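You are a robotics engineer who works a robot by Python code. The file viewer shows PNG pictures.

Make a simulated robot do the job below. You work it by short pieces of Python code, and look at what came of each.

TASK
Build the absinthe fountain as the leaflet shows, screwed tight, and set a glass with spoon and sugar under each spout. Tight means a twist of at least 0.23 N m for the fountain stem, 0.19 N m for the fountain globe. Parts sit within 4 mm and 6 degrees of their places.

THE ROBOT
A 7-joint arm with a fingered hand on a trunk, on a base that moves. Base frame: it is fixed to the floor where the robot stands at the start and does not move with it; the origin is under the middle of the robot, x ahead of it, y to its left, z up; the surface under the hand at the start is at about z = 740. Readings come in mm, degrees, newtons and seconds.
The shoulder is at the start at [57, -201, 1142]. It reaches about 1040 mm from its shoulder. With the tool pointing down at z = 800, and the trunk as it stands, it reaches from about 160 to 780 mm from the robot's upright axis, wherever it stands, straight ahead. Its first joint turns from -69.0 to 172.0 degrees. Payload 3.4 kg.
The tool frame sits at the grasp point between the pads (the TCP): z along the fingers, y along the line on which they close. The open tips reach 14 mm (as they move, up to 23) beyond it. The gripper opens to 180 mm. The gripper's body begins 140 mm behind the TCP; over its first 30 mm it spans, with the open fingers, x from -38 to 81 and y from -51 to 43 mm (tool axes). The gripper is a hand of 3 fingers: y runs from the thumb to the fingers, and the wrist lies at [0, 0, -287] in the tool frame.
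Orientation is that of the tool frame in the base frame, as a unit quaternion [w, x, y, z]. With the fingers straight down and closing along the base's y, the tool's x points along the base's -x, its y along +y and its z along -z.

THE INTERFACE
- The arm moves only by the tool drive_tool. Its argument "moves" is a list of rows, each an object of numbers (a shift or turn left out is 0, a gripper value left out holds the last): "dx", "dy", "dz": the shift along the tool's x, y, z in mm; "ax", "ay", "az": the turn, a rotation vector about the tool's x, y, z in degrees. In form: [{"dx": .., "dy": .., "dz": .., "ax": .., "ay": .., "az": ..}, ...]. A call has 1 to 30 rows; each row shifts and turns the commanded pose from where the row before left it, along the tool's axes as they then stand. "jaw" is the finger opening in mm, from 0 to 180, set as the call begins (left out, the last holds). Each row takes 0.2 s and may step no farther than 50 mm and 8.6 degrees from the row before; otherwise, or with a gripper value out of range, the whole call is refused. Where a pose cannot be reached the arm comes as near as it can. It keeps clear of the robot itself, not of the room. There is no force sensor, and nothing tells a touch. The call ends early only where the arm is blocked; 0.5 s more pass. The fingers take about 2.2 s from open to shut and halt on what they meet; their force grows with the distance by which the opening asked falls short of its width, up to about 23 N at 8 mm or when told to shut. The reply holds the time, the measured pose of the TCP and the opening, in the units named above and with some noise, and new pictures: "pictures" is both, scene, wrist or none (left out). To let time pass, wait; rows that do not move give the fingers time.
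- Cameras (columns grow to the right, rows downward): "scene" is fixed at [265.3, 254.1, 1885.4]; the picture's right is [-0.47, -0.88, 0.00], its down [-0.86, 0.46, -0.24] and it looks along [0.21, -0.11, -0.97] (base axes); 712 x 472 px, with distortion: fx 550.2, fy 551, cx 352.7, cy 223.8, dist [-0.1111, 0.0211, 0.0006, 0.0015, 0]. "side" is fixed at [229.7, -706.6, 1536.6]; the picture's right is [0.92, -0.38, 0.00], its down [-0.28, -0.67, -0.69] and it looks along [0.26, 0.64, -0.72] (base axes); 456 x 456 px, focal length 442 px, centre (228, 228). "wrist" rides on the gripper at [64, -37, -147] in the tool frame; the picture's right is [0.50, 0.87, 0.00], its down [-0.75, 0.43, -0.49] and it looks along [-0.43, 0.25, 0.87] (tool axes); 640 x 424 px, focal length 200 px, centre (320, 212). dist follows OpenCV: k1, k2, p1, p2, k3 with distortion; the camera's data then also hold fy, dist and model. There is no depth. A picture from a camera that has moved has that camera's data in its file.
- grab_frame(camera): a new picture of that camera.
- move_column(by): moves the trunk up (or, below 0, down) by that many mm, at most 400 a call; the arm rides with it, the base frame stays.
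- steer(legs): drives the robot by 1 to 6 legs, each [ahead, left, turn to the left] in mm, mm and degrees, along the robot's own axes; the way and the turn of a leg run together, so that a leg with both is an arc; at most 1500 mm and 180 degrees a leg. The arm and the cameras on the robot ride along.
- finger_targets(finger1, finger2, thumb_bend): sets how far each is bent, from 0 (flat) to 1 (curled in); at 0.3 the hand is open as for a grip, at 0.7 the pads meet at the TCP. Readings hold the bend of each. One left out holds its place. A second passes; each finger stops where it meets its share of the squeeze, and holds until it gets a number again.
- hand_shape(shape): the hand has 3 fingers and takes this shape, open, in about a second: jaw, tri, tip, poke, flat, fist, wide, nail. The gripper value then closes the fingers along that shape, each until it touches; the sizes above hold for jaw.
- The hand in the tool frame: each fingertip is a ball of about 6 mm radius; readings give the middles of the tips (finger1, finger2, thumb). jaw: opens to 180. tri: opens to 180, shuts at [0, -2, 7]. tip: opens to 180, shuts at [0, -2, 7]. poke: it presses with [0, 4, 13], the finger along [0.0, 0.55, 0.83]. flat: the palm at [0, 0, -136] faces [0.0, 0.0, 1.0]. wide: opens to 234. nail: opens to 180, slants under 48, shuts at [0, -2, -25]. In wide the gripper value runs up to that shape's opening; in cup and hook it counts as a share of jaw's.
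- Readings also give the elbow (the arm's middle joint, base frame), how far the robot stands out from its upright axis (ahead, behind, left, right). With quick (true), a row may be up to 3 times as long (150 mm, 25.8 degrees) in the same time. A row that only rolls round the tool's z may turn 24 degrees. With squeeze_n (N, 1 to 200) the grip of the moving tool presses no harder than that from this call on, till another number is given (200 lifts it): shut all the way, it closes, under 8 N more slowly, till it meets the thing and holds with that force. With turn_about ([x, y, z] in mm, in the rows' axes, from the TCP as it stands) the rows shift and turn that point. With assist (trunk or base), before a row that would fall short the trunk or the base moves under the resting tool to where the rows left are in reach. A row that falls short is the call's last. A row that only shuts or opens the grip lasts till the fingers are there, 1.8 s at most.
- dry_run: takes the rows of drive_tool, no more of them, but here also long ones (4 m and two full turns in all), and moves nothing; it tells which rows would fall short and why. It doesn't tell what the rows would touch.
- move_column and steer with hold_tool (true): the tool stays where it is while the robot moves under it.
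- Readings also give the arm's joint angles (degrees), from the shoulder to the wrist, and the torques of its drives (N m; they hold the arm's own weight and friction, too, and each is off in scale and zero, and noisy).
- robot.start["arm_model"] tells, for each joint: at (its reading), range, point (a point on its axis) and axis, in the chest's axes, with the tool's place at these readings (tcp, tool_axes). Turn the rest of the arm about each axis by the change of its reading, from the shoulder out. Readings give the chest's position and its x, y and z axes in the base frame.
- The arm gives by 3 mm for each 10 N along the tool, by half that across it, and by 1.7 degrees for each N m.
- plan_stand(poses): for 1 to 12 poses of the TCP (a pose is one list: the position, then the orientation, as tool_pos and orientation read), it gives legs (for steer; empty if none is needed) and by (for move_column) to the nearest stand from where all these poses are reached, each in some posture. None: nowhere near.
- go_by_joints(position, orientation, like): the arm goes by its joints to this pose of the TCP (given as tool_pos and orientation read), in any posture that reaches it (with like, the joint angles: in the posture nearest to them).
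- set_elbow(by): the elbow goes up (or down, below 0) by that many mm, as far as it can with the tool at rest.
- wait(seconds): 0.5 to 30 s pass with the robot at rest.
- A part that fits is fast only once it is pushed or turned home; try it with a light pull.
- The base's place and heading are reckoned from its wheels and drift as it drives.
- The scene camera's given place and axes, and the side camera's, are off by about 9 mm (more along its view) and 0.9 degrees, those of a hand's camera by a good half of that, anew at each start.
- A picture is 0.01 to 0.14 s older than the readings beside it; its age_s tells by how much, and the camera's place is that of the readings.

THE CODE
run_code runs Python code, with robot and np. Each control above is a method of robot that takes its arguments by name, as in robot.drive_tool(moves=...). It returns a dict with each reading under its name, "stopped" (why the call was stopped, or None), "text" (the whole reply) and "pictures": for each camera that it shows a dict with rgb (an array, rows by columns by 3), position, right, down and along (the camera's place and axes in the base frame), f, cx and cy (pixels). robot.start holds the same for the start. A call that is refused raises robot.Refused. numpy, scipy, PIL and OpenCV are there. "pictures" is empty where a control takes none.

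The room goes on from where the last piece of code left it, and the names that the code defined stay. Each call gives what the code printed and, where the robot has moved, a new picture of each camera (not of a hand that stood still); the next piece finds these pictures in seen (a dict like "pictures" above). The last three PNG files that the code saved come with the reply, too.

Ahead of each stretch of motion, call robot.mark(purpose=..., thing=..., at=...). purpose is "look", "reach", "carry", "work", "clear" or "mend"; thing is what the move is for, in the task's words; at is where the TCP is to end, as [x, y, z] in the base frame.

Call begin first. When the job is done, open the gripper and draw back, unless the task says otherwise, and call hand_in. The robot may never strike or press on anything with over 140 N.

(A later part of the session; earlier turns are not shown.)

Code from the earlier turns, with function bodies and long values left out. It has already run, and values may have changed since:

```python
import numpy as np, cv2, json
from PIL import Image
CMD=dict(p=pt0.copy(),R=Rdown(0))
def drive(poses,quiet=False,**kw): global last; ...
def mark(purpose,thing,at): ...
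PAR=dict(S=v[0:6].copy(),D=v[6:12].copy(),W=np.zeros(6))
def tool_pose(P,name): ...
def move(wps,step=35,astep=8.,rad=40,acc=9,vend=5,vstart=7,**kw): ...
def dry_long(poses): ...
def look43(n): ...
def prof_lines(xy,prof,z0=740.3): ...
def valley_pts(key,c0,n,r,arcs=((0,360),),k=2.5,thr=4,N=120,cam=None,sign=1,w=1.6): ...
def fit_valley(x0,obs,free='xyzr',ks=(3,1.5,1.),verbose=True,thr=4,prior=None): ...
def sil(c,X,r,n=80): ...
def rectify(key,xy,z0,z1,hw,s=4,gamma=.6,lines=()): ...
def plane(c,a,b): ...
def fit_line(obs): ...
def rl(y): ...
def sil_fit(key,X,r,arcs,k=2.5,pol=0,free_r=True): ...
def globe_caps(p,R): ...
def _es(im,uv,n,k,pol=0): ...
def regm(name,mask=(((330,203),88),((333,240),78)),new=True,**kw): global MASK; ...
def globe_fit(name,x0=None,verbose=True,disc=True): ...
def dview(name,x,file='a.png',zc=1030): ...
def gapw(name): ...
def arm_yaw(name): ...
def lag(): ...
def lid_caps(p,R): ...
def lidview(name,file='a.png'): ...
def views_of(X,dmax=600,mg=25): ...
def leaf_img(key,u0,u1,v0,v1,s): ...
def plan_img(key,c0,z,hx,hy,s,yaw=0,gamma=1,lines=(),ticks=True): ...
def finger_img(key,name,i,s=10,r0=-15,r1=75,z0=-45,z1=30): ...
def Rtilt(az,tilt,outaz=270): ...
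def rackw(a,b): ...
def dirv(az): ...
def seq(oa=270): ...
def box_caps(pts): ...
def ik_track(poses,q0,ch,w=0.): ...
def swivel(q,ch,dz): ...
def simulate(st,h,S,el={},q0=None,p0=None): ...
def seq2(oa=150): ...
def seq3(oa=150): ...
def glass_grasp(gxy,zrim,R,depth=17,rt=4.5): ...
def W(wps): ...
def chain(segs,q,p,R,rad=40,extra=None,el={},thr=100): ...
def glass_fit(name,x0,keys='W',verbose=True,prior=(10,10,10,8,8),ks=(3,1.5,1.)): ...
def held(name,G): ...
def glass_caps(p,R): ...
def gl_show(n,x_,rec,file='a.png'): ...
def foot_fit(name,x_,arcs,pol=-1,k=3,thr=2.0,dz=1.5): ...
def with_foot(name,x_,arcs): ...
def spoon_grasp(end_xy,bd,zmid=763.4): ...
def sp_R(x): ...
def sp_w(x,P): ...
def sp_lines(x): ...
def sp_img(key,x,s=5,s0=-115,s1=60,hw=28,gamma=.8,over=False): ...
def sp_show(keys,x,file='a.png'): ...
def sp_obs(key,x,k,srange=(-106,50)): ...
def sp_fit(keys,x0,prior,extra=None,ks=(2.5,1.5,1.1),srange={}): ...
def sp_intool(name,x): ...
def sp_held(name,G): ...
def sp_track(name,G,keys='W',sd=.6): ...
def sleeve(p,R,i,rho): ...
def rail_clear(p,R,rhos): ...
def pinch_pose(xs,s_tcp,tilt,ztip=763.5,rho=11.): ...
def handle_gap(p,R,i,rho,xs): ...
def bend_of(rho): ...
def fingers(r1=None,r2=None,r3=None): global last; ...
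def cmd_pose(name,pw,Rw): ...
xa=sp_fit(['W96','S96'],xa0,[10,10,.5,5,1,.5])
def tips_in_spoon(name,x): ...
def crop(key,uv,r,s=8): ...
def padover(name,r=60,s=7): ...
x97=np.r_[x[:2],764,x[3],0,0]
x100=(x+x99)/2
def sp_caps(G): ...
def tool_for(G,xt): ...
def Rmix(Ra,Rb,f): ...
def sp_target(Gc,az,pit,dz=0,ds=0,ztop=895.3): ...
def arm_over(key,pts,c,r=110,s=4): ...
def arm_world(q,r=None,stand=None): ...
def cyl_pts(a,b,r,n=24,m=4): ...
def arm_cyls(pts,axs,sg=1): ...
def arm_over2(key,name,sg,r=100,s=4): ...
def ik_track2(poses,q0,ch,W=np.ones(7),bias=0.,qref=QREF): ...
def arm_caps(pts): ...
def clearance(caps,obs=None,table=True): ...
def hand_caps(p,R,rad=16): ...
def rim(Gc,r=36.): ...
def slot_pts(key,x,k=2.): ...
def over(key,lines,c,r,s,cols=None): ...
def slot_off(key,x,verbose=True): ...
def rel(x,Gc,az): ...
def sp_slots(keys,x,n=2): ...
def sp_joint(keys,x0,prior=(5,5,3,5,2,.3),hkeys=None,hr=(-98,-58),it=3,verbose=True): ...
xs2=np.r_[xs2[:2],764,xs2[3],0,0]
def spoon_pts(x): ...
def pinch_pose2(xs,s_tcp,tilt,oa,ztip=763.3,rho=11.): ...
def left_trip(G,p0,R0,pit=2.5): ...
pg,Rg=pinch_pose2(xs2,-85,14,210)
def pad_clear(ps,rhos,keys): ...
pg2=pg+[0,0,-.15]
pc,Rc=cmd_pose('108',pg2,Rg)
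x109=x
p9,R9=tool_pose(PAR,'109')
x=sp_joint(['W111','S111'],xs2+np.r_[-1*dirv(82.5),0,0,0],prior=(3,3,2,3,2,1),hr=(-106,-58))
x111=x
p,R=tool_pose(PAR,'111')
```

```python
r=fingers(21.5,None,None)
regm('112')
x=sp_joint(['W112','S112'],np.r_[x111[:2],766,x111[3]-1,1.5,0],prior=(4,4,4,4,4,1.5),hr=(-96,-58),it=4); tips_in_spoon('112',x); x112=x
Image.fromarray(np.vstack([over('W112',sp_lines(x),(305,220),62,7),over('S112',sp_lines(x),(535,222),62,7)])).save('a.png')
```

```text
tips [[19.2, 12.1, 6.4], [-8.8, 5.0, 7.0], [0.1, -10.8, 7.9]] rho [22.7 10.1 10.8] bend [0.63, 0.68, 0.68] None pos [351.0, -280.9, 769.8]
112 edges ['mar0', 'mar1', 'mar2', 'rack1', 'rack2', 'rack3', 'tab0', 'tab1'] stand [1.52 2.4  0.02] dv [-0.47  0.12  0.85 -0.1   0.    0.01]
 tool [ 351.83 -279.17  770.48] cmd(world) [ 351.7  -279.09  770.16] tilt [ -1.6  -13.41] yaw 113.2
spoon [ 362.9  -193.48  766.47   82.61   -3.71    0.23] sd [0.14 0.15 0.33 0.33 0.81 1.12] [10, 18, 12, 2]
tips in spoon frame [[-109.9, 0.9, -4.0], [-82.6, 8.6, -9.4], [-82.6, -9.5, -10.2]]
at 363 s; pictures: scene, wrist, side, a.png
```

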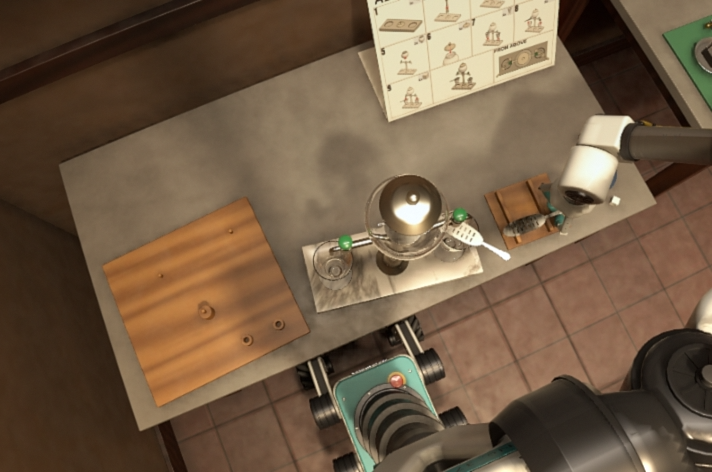

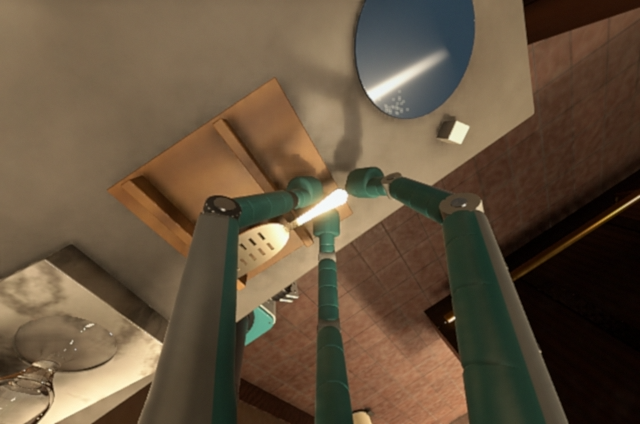

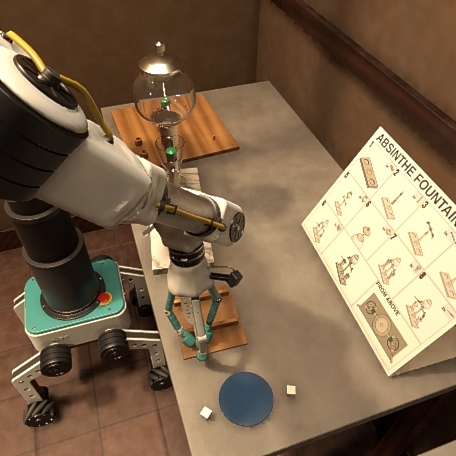

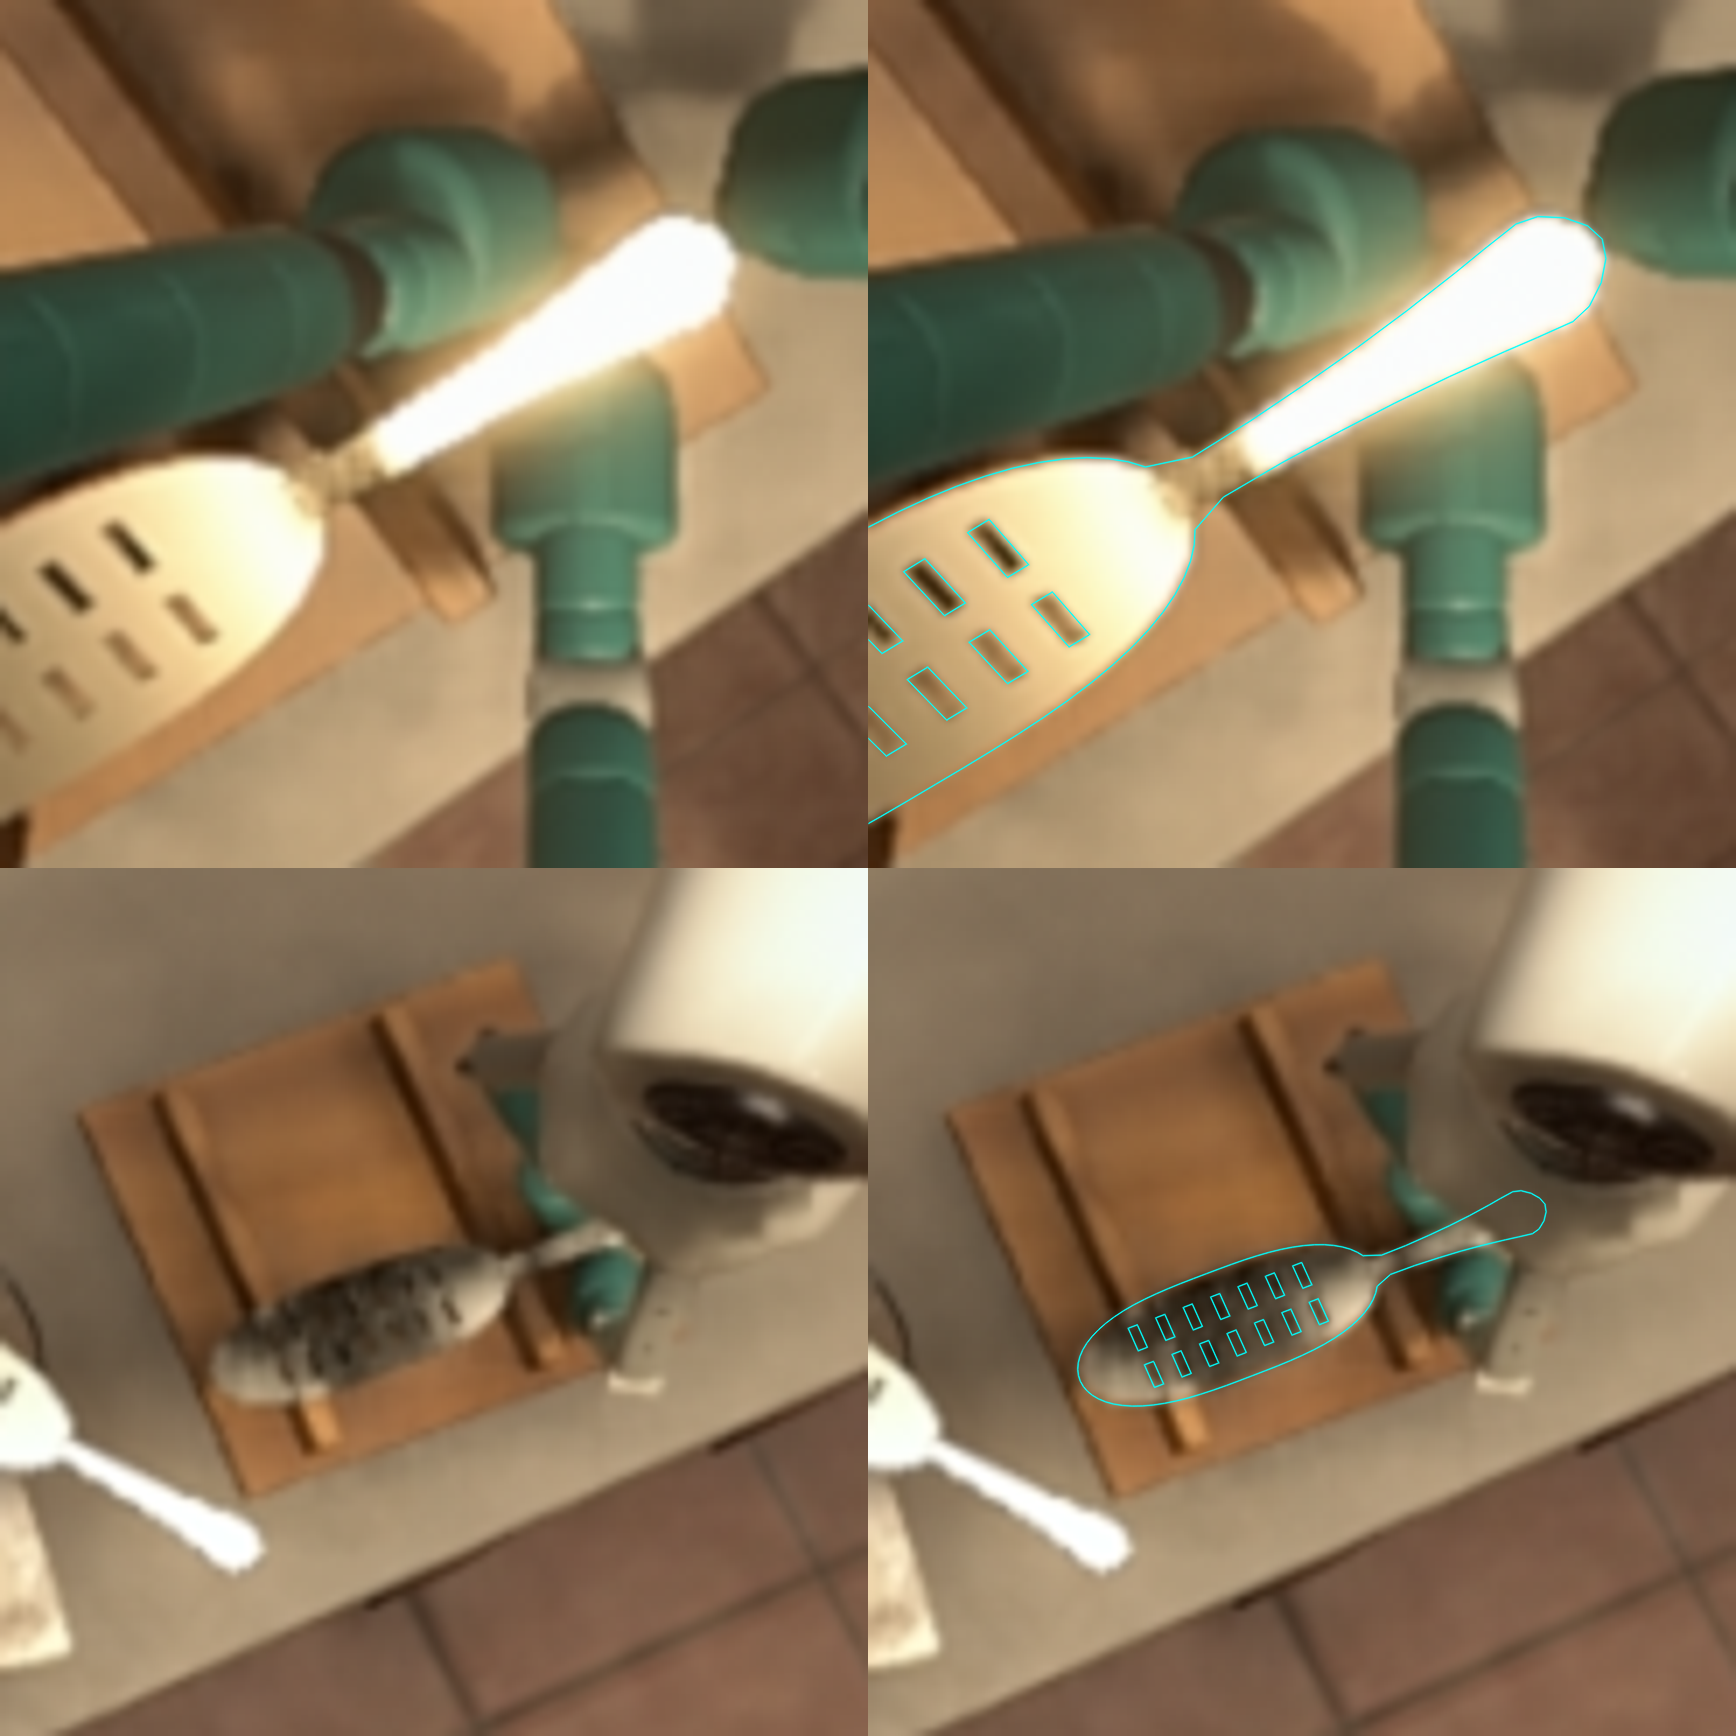

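```python
mark('mend','spoon',tool_pose(PAR,'112')[0])
r=fingers(30,16,16)
regm('113')
x=sp_joint(['W113','S113'],np.r_[x112[:2],764.2,x112[3],0,0],prior=(4,4,.5,4,.3,.3),hr=(-106,-58),it=4); tips_in_spoon('113',x); x113=x
Image.fromarray(over('W113',sp_lines(x),(305,220),62,7)).save('a.png')
xb=np.r_[x[:2],764.2,x[3],0,0]
for s_tcp,tilt in [(-87,17.5),(-88,17.5),(-88,18.5),(-89,18.5)]:
    p,R=pinch_pose2(xb,s_tcp,tilt,210,763.45); print(s_tcp,tilt,p,'rail',np.round(rail_clear(p,R,[33,18,18]),1),[(rho,handle_gap(p,R,0,rho,xb)[0]) for rho in(24,22,20,18,16)])
p,R=tool_pose(PAR,'97'); print('spoon 1:',[(rho,handle_gap(p,R,0,rho,x97)[0]) for rho in(24,22,20,18,16)], sp_intool('97',x97)[0], (p+R@[0,0,7]-x97[:3])@sp_R(x97))
p,R=tool_pose(PAR,'100'); print('held:',[(rho,handle_gap(p,R,0,rho,x100)[0]) for rho in(24,22,20,18,16)], (p+R@[0,0,7]-x100[:3])@sp_R(x100))
p,R=pinch_pose2(xb,-87,17.5,210,763.45); print((p+R@[0,0,7]-xb[:3])@sp_R(xb))
```

```text
tips [[27.0, 16.5, 6.4], [-15.1, 9.1, 7.0], [-0.1, -16.9, 7.0]] rho [31.6 17.6 16.9] bend [0.59, 0.65, 0.65] None pos [351.0, -280.9, 769.8]
113 edges ['mar0', 'mar1', 'mar2', 'rack0', 'rack1', 'rack2', 'rack3', 'tab0', 'tab1'] stand [1.51 2.41 0.02] dv [-0.47  0.13  0.85 -0.11 -0.02  0.01]
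 tool [ 351.81 -279.15  770.53] cmd(world) [ 351.69 -279.09  770.16] tilt [ -1.59 -13.42] yaw 113.1
spoon [ 362.69 -193.02  764.27   82.23    0.01    0.07] sd [0.11 0.11 0.22 0.16 0.26 0.3 ] [18, 16, 21, 7]
tips in spoon frame [[-119.1, -0.2, 7.5], [-80.2, 14.6, -2.6], [-80.1, -15.5, -2.5]]
-87 17.5 [ 351.21 -277.13  771.78] rail [  2.6 748.8] [(24, np.float64(3.6)), (22, np.float64(2.3)), (20, np.float64(1.3)), (18, np.float64(0.2)), (16, np.float64(-0.9))]
-88 17.5 [ 351.07 -278.12  771.78] rail [  3.6 748.8] [(24, np.float64(4.1)), (22, np.float64(2.7)), (20, np.float64(1.5)), (18, np.float64(0.5)), (16, np.float64(-0.6))]
-88 18.5 [ 351.09 -278.01  771.83] rail [  3.5 748.7] [(24, np.float64(4.5)), (22, np.float64(3.0)), (20, np.float64(1.9)), (18, np.float64(0.8)), (16, np.float64(-0.3))]
-89 18.5 [ 350.95 -279.    771.83] rail [  4.5 748.7] [(24, np.float64(5.0)), (22, np.float64(3.5)), (20, np.float64(2.1)), (18, np.float64(1.1)), (16, np.float64(0.0))]
spoon 1: [(24, np.float64(1.4)), (22, np.float64(0.2)), (20, np.float64(-0.9)), (18, np.float64(-1.9)), (16, np.float64(-3.0))] [-72.56 -40.91 -13.66] [-85.82  -0.38   0.13]
held: [(24, np.float64(2.4)), (22, np.float64(1.2)), (20, np.float64(-0.0)), (18, np.float64(-1.2)), (16, np.float64(-2.4))] [-85.99  -0.75   0.35]
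[-87.   -0.    0.9]
at 364 s; pictures: scene, wrist, side, a.png
```

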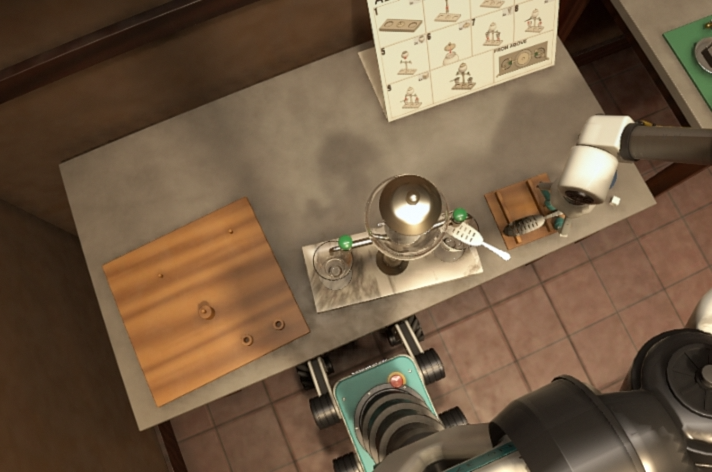

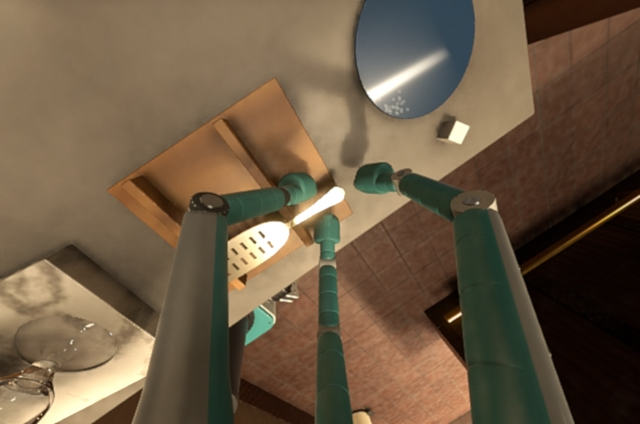

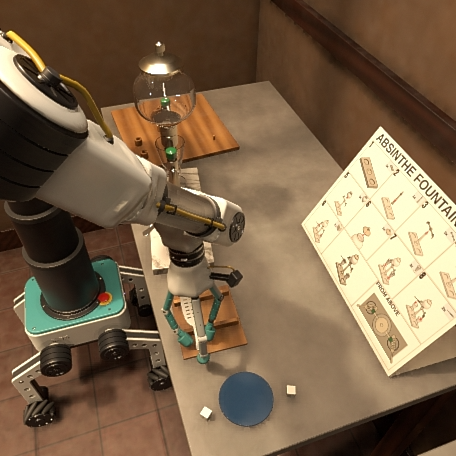

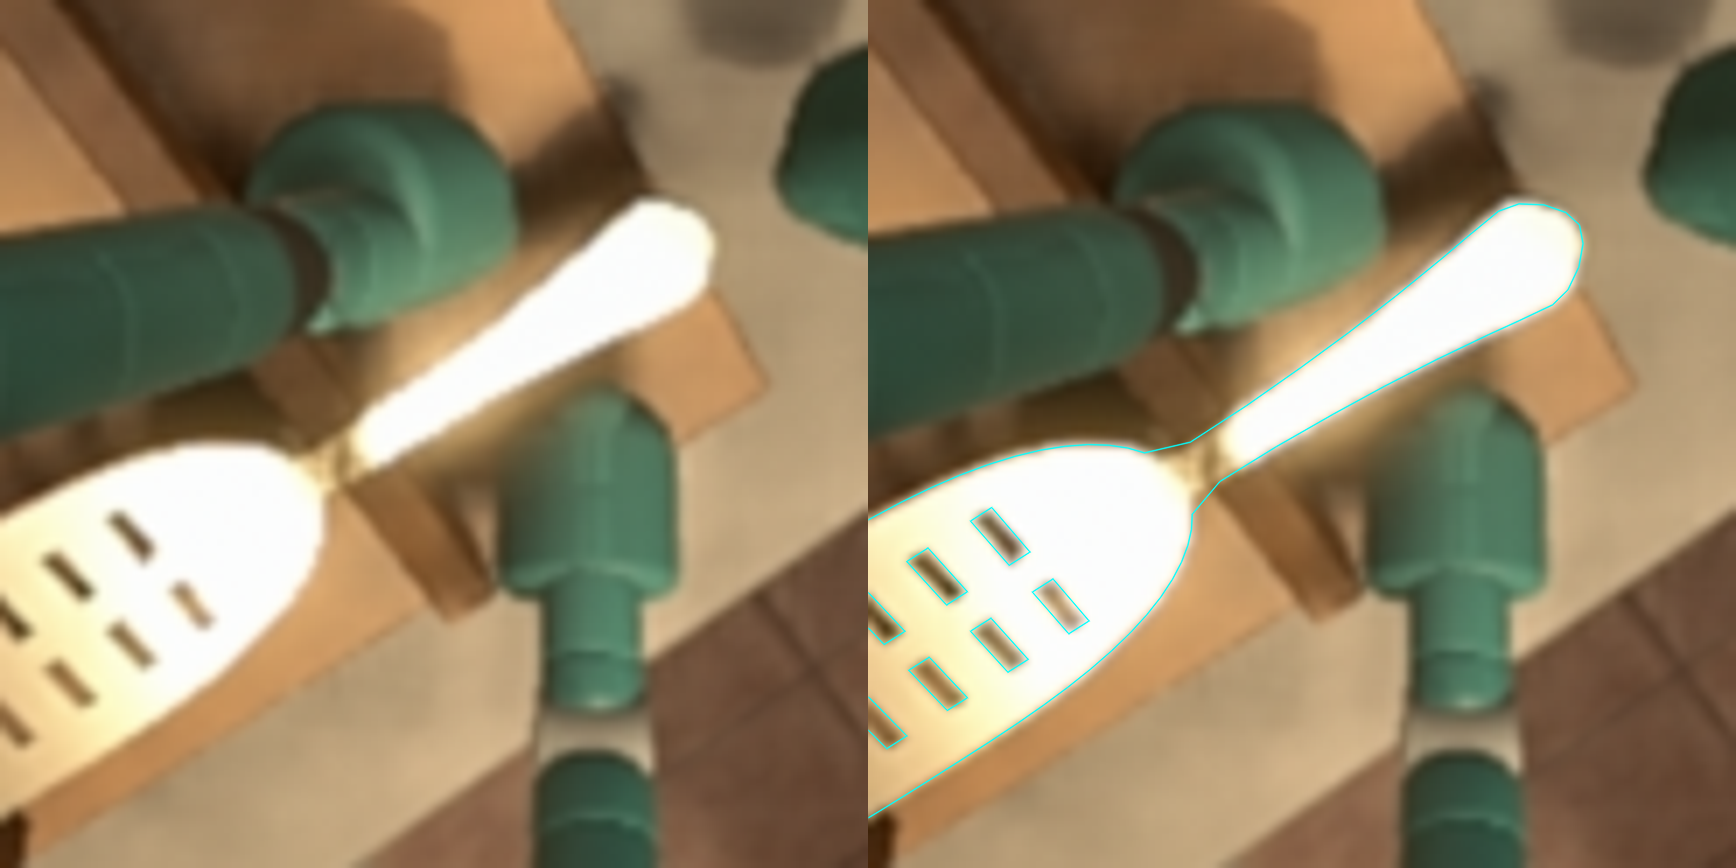

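```python
pP,RP=pinch_pose2(xb,-87.3,17,210,763.2); print(pP); pc,Rc=cmd_pose('113',pP,RP)
mark('mend','spoon',pP)
r=move([(pc,Rc)],step=2,astep=1.2,acc=1,vend=1,vstart=1.2)
regm('114')
x=sp_joint(['W114','S114'],xb,prior=(4,4,.5,4,.3,.3),hr=(-106,-58)); tips_in_spoon('114',x); x114=x
def ctr_in_spoon(name,x):
    p,R=tool_pose(PAR,name); print('tip-plane centre in spoon frame',(p+R@[0,0,7]-x[:3])@sp_R(x),'relative tilt %.1f'%np.degrees(np.arccos(-(sp_R(x).T@R)[2,2])))
ctr_in_spoon('114',x); ctr_in_spoon('96',np.r_[xa[:2],764,xa[3],0,0])
x96=sp_joint(['W96','S96'],np.r_[xa[:2],764,xa[3],0,0],prior=(4,4,.5,4,.3,.3),hr=(-106,-58)); ctr_in_spoon('96',x96); ctr_in_spoon('110',x109)
```

```text
[ 351.16 -277.49  771.5 ]
t 364.9 pos [349.8, -280.3, 770.8] err [ 0.42 -0.39 -0.34] rot [ 0.29 -0.09  0.11] gap 27.3 stop None
   q [61.7, 72.6, -113.4, 98.5, -127.9, 55.1, 20.6] tau [8.53, 7.84, 4.05, 0.24, 0.34, 0.17, 0.14]
114 edges ['mar0', 'mar1', 'rack0', 'rack1', 'rack2', 'rack3', 'tab0', 'tab1'] stand [1.49 2.41 0.02] dv [-0.22  0.18  0.19 -0.1  -0.06  0.05]
 tool [ 350.84 -277.47  770.87] cmd(world) [ 351.04 -277.42  771.14] tilt [ -2.51 -16.48] yaw 113.6
spoon [ 362.77 -193.01  764.39   82.26    0.03    0.04] sd [0.12 0.11 0.23 0.17 0.26 0.3 ] [14, 16, 21, 11]
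tips in spoon frame [[-117.4, 1.1, 9.6], [-79.2, 15.9, -2.6], [-79.1, -14.1, -2.7]]
tip-plane centre in spoon frame [-87.33   0.47  -0.17] relative tilt 16.9
tip-plane centre in spoon frame [-87.19  -0.61   0.11] relative tilt 14.0
spoon [ 423.15 -199.75  764.18   83.21   -0.14    0.06] sd [0.11 0.11 0.21 0.17 0.28 0.3 ] [18, 22, 21, 7]
tip-plane centre in spoon frame [-87.06  -0.86  -0.27] relative tilt 13.9
tip-plane centre in spoon frame [-84.73  -0.46  -0.54] relative tilt 13.5
at 365 s; pictures: scene, wrist, side
```

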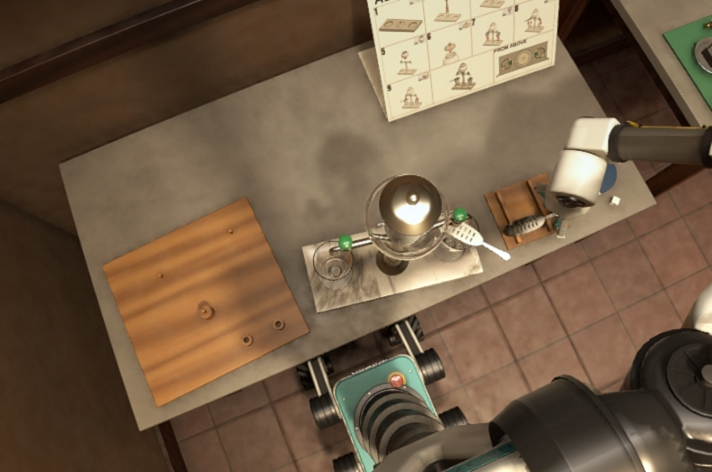

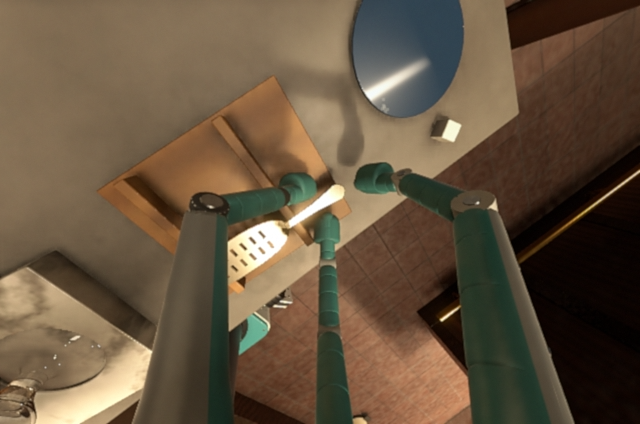

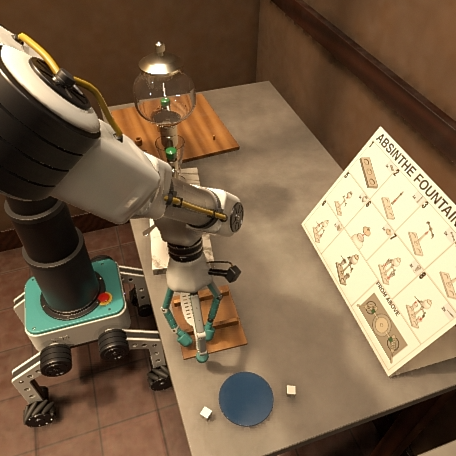

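```python
r=drive([(CMD['p']+np.array([.3,0,.8]),CMD['R'])])
regm('115')
x=sp_joint(['W115','S115'],xb,prior=(4,4,.5,4,.3,.3),hr=(-106,-58)); tips_in_spoon('115',x); x115=x; ctr_in_spoon('115',x)
```

```text
t 365.9 pos [350.4, -280.1, 772.7] err [ 0.72 -0.19  0.76] rot [ 0.29 -0.09  0.11] gap 27.3 stop None
   q [61.8, 72.7, -113.3, 98.6, -127.8, 55.3, 20.5] tau [8.97, 9.37, 4.79, 0.71, 0.48, 0.3, -0.13]
115 edges ['mar0', 'mar1', 'rack0', 'rack1', 'rack2', 'rack3', 'tab0', 'tab1'] stand [1.47 2.41 0.02] dv [-0.9   0.12 -0.64  0.01 -0.    0.01]
 tool [ 351.17 -277.63  772.1 ] cmd(world) [ 351.31 -277.41  771.94] tilt [ -2.51 -16.51] yaw 113.6
spoon [ 362.8  -192.98  764.31   82.23   -0.03    0.06] sd [0.11 0.1  0.21 0.16 0.26 0.3 ] [16, 18, 21, 10]
tips in spoon frame [[-117.6, 0.8, 10.8], [-79.4, 15.6, -1.4], [-79.3, -14.4, -1.5]]
tip-plane centre in spoon frame [-87.48   0.11   1.05] relative tilt 16.9
at 366 s; pictures: scene, wrist, side
```

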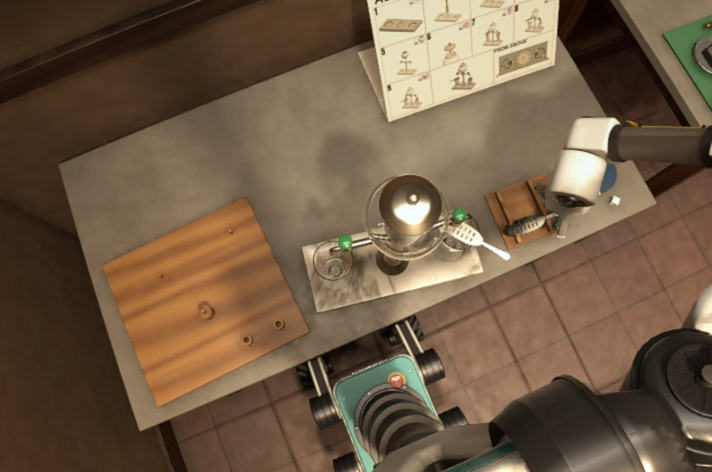

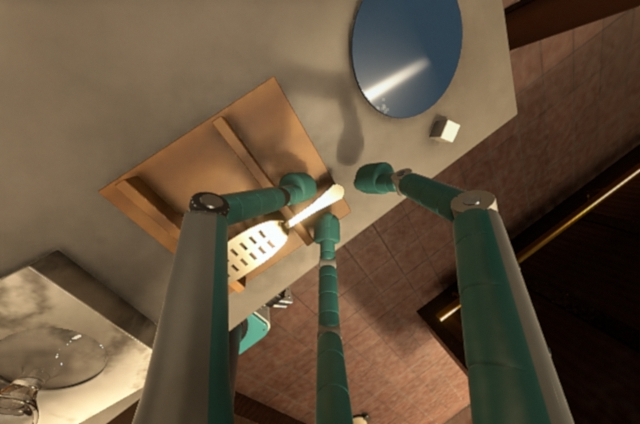

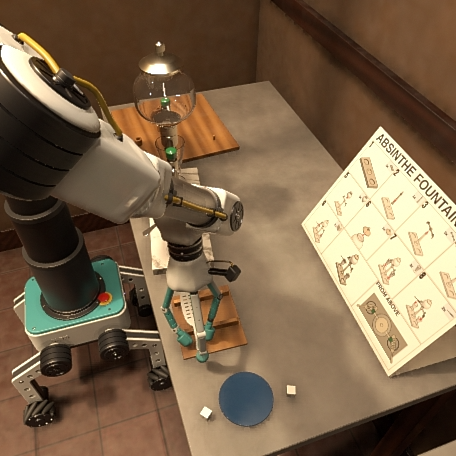

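```python
mark('mend','spoon',tool_pose(PAR,'115')[0])
r=fingers(16.5,9.3,9.3)
regm('116')
x=sp_joint(['W116','S116'],np.r_[x115[:2]-1.3*dirv(82.3)[:2],764.3,82.2,0,0],prior=(4,4,3,4,3,1.5),hr=(-94,-58),it=4); tips_in_spoon('116',x); x116=x; ctr_in_spoon('116',x)
Image.fromarray(np.vstack([over('W116',sp_lines(x),(305,220),62,7),np.hstack([crop('W100',(325,208),62,7),crop('W116',(325,208),62,7)])])).save('a.png')
```

```text
tips [[16.0, 9.0, 7.0], [-11.4, 6.1, 7.8], [-0.2, -10.6, 7.8]] rho [18.4 12.9 10.6] bend [0.65, 0.67, 0.69] None pos [350.6, -280.1, 773.1]
116 edges ['mar0', 'mar1', 'rack1', 'rack2', 'rack3', 'tab0', 'tab1'] stand [1.45 2.42 0.02] dv [-0.8   0.17 -0.57  0.   -0.    0.01]
 tool [ 351.42 -277.52  772.57] cmd(world) [ 351.29 -277.41  771.94] tilt [ -2.5  -16.52] yaw 113.6
spoon [ 362.49 -194.43  764.32   81.78    0.21    0.73] sd [0.14 0.12 0.31 0.32 0.76 1.28] [12, 18, 9, 5]
tips in spoon frame [[-103.4, -1.2, 7.3], [-79.7, 10.2, -1.0], [-80.8, -9.9, -0.4]]
tip-plane centre in spoon frame [-85.86  -0.88   1.88] relative tilt 17.2
at 368 s; pictures: scene, wrist, side, a.png
```

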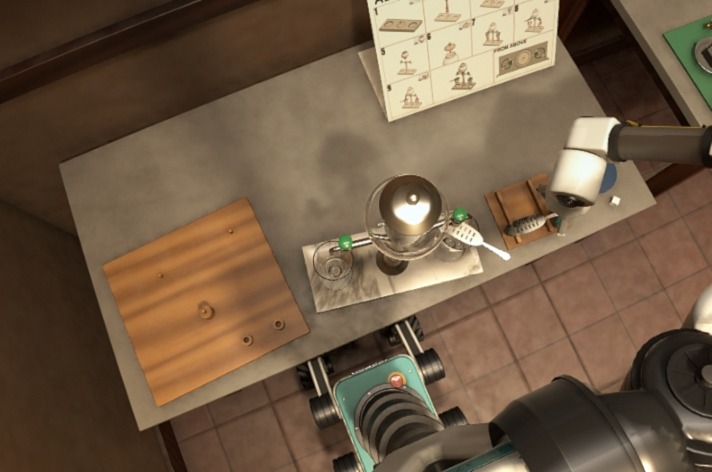

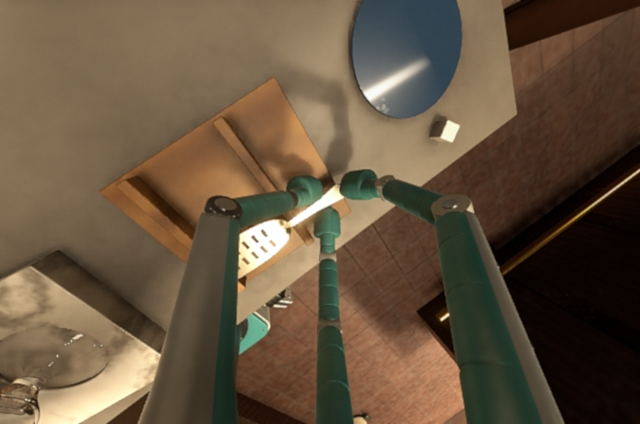

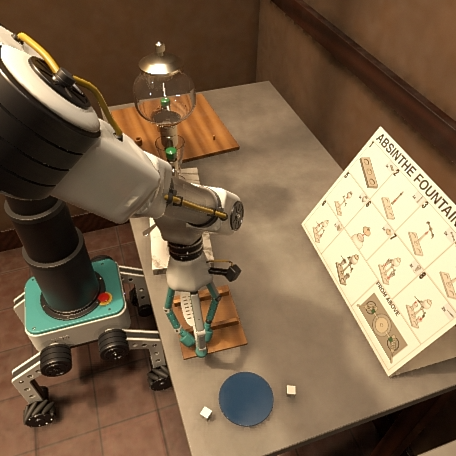

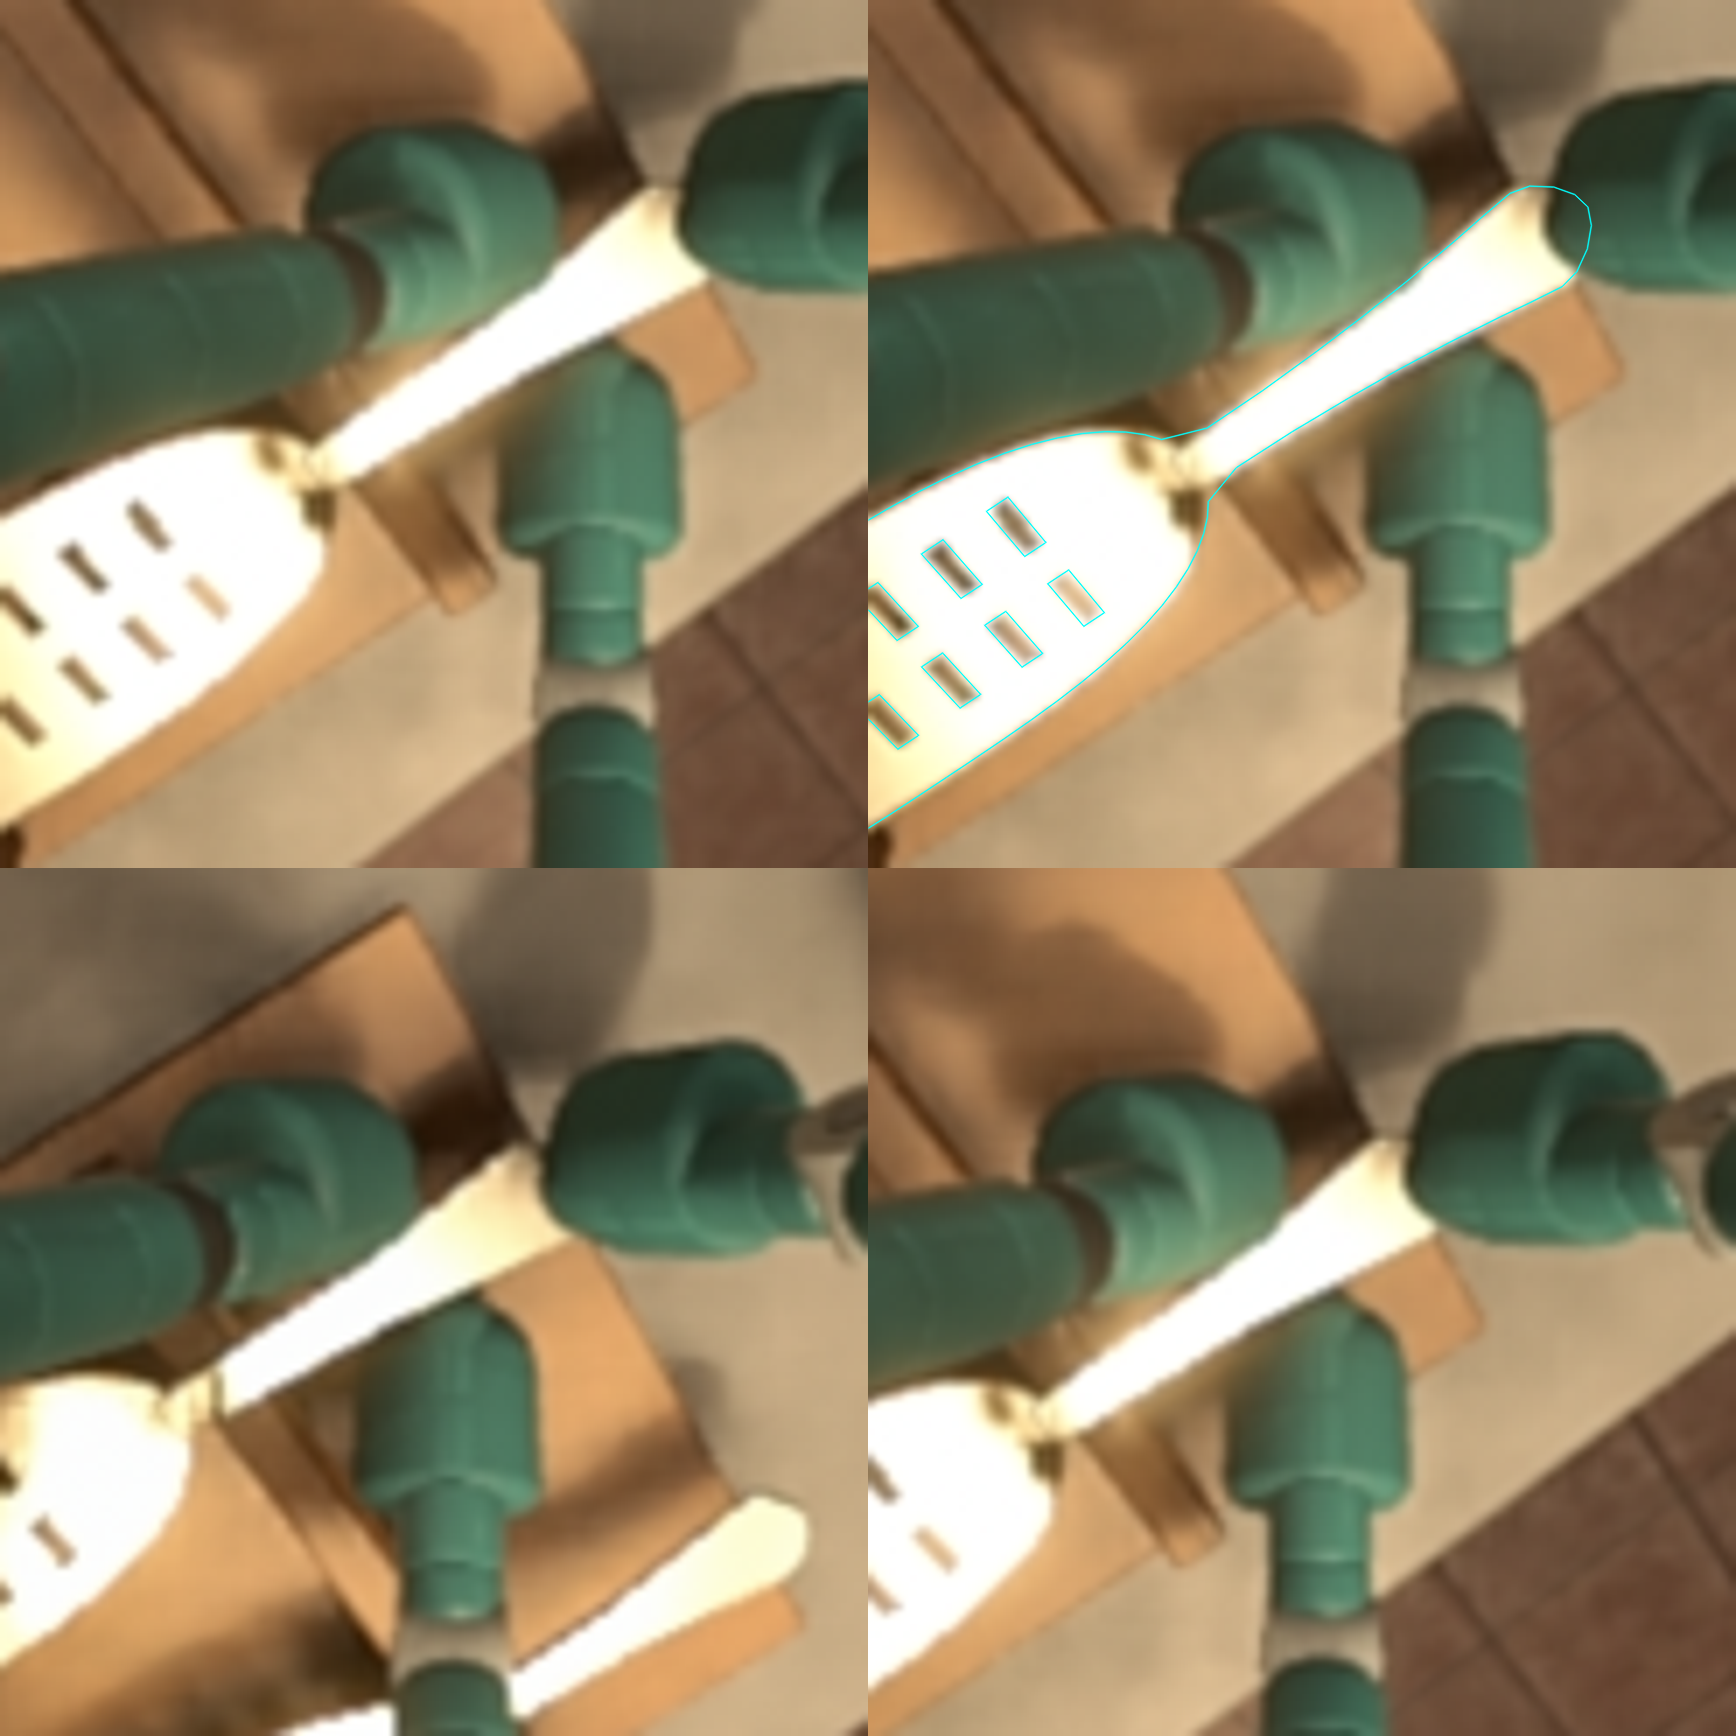

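```python
p6,R6=tool_pose(PAR,'116')
mark('carry','spoon',p6+[0,0,20])
r=move([(CMD['p']+[0,0,20],None)],step=7,acc=2,vstart=2,vend=4)
regm('117')
G2=sp_intool('116',x116); xh=sp_held('117',G2); gp=sp_w(xh,[-80,0,0])[0]; xh[4]-=2.5; xh[:3]+=gp-sp_w(xh,[-80,0,0])[0]
x=sp_joint(['W117','S117'],xh,prior=(4,4,5,4,4,1.5),hr=(-94,-58),it=4); tips_in_spoon('117',x); x117=x; ctr_in_spoon('117',x)
Image.fromarray(np.vstack([over('W117',sp_lines(x),(305,220),62,7),over('S117',sp_lines(x),(540,218),62,7)])).save('a.png')
```

```text
t 369.2 pos [349.6, -279.6, 792.4] err [-0.08  0.31  0.46] rot [ 0.29 -0.09  0.11] gap 10.8 stop None
   q [63.2, 74.9, -112.4, 101.3, -127.2, 57.4, 19.3] tau [8.36, 9.37, 4.84, 0.51, 0.42, 0.34, -0.01]
117 edges ['mar0', 'mar1', 'mar2', 'rack1', 'rack2', 'rack3', 'tab0', 'tab1'] stand [1.44 2.41 0.02] dv [-0.35 -0.17 -0.33 -0.06 -0.    0.02]
 tool [ 351.57 -277.89  791.46] cmd(world) [ 351.28 -277.41  791.94] tilt [ -2.41 -16.55] yaw 113.6
spoon [ 365.71 -195.37  777.96   79.74   -3.36    1.26] sd [0.16 0.15 0.38 0.34 0.84 1.25] [10, 14, 10, 4]
tips in spoon frame [[-103.8, -1.8, 6.1], [-80.1, 10.4, -0.8], [-80.5, -9.7, -0.1]]
tip-plane centre in spoon frame [-86.01  -0.81   1.78] relative tilt 13.7
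at 369 s; pictures: scene, wrist, side, a.png
```

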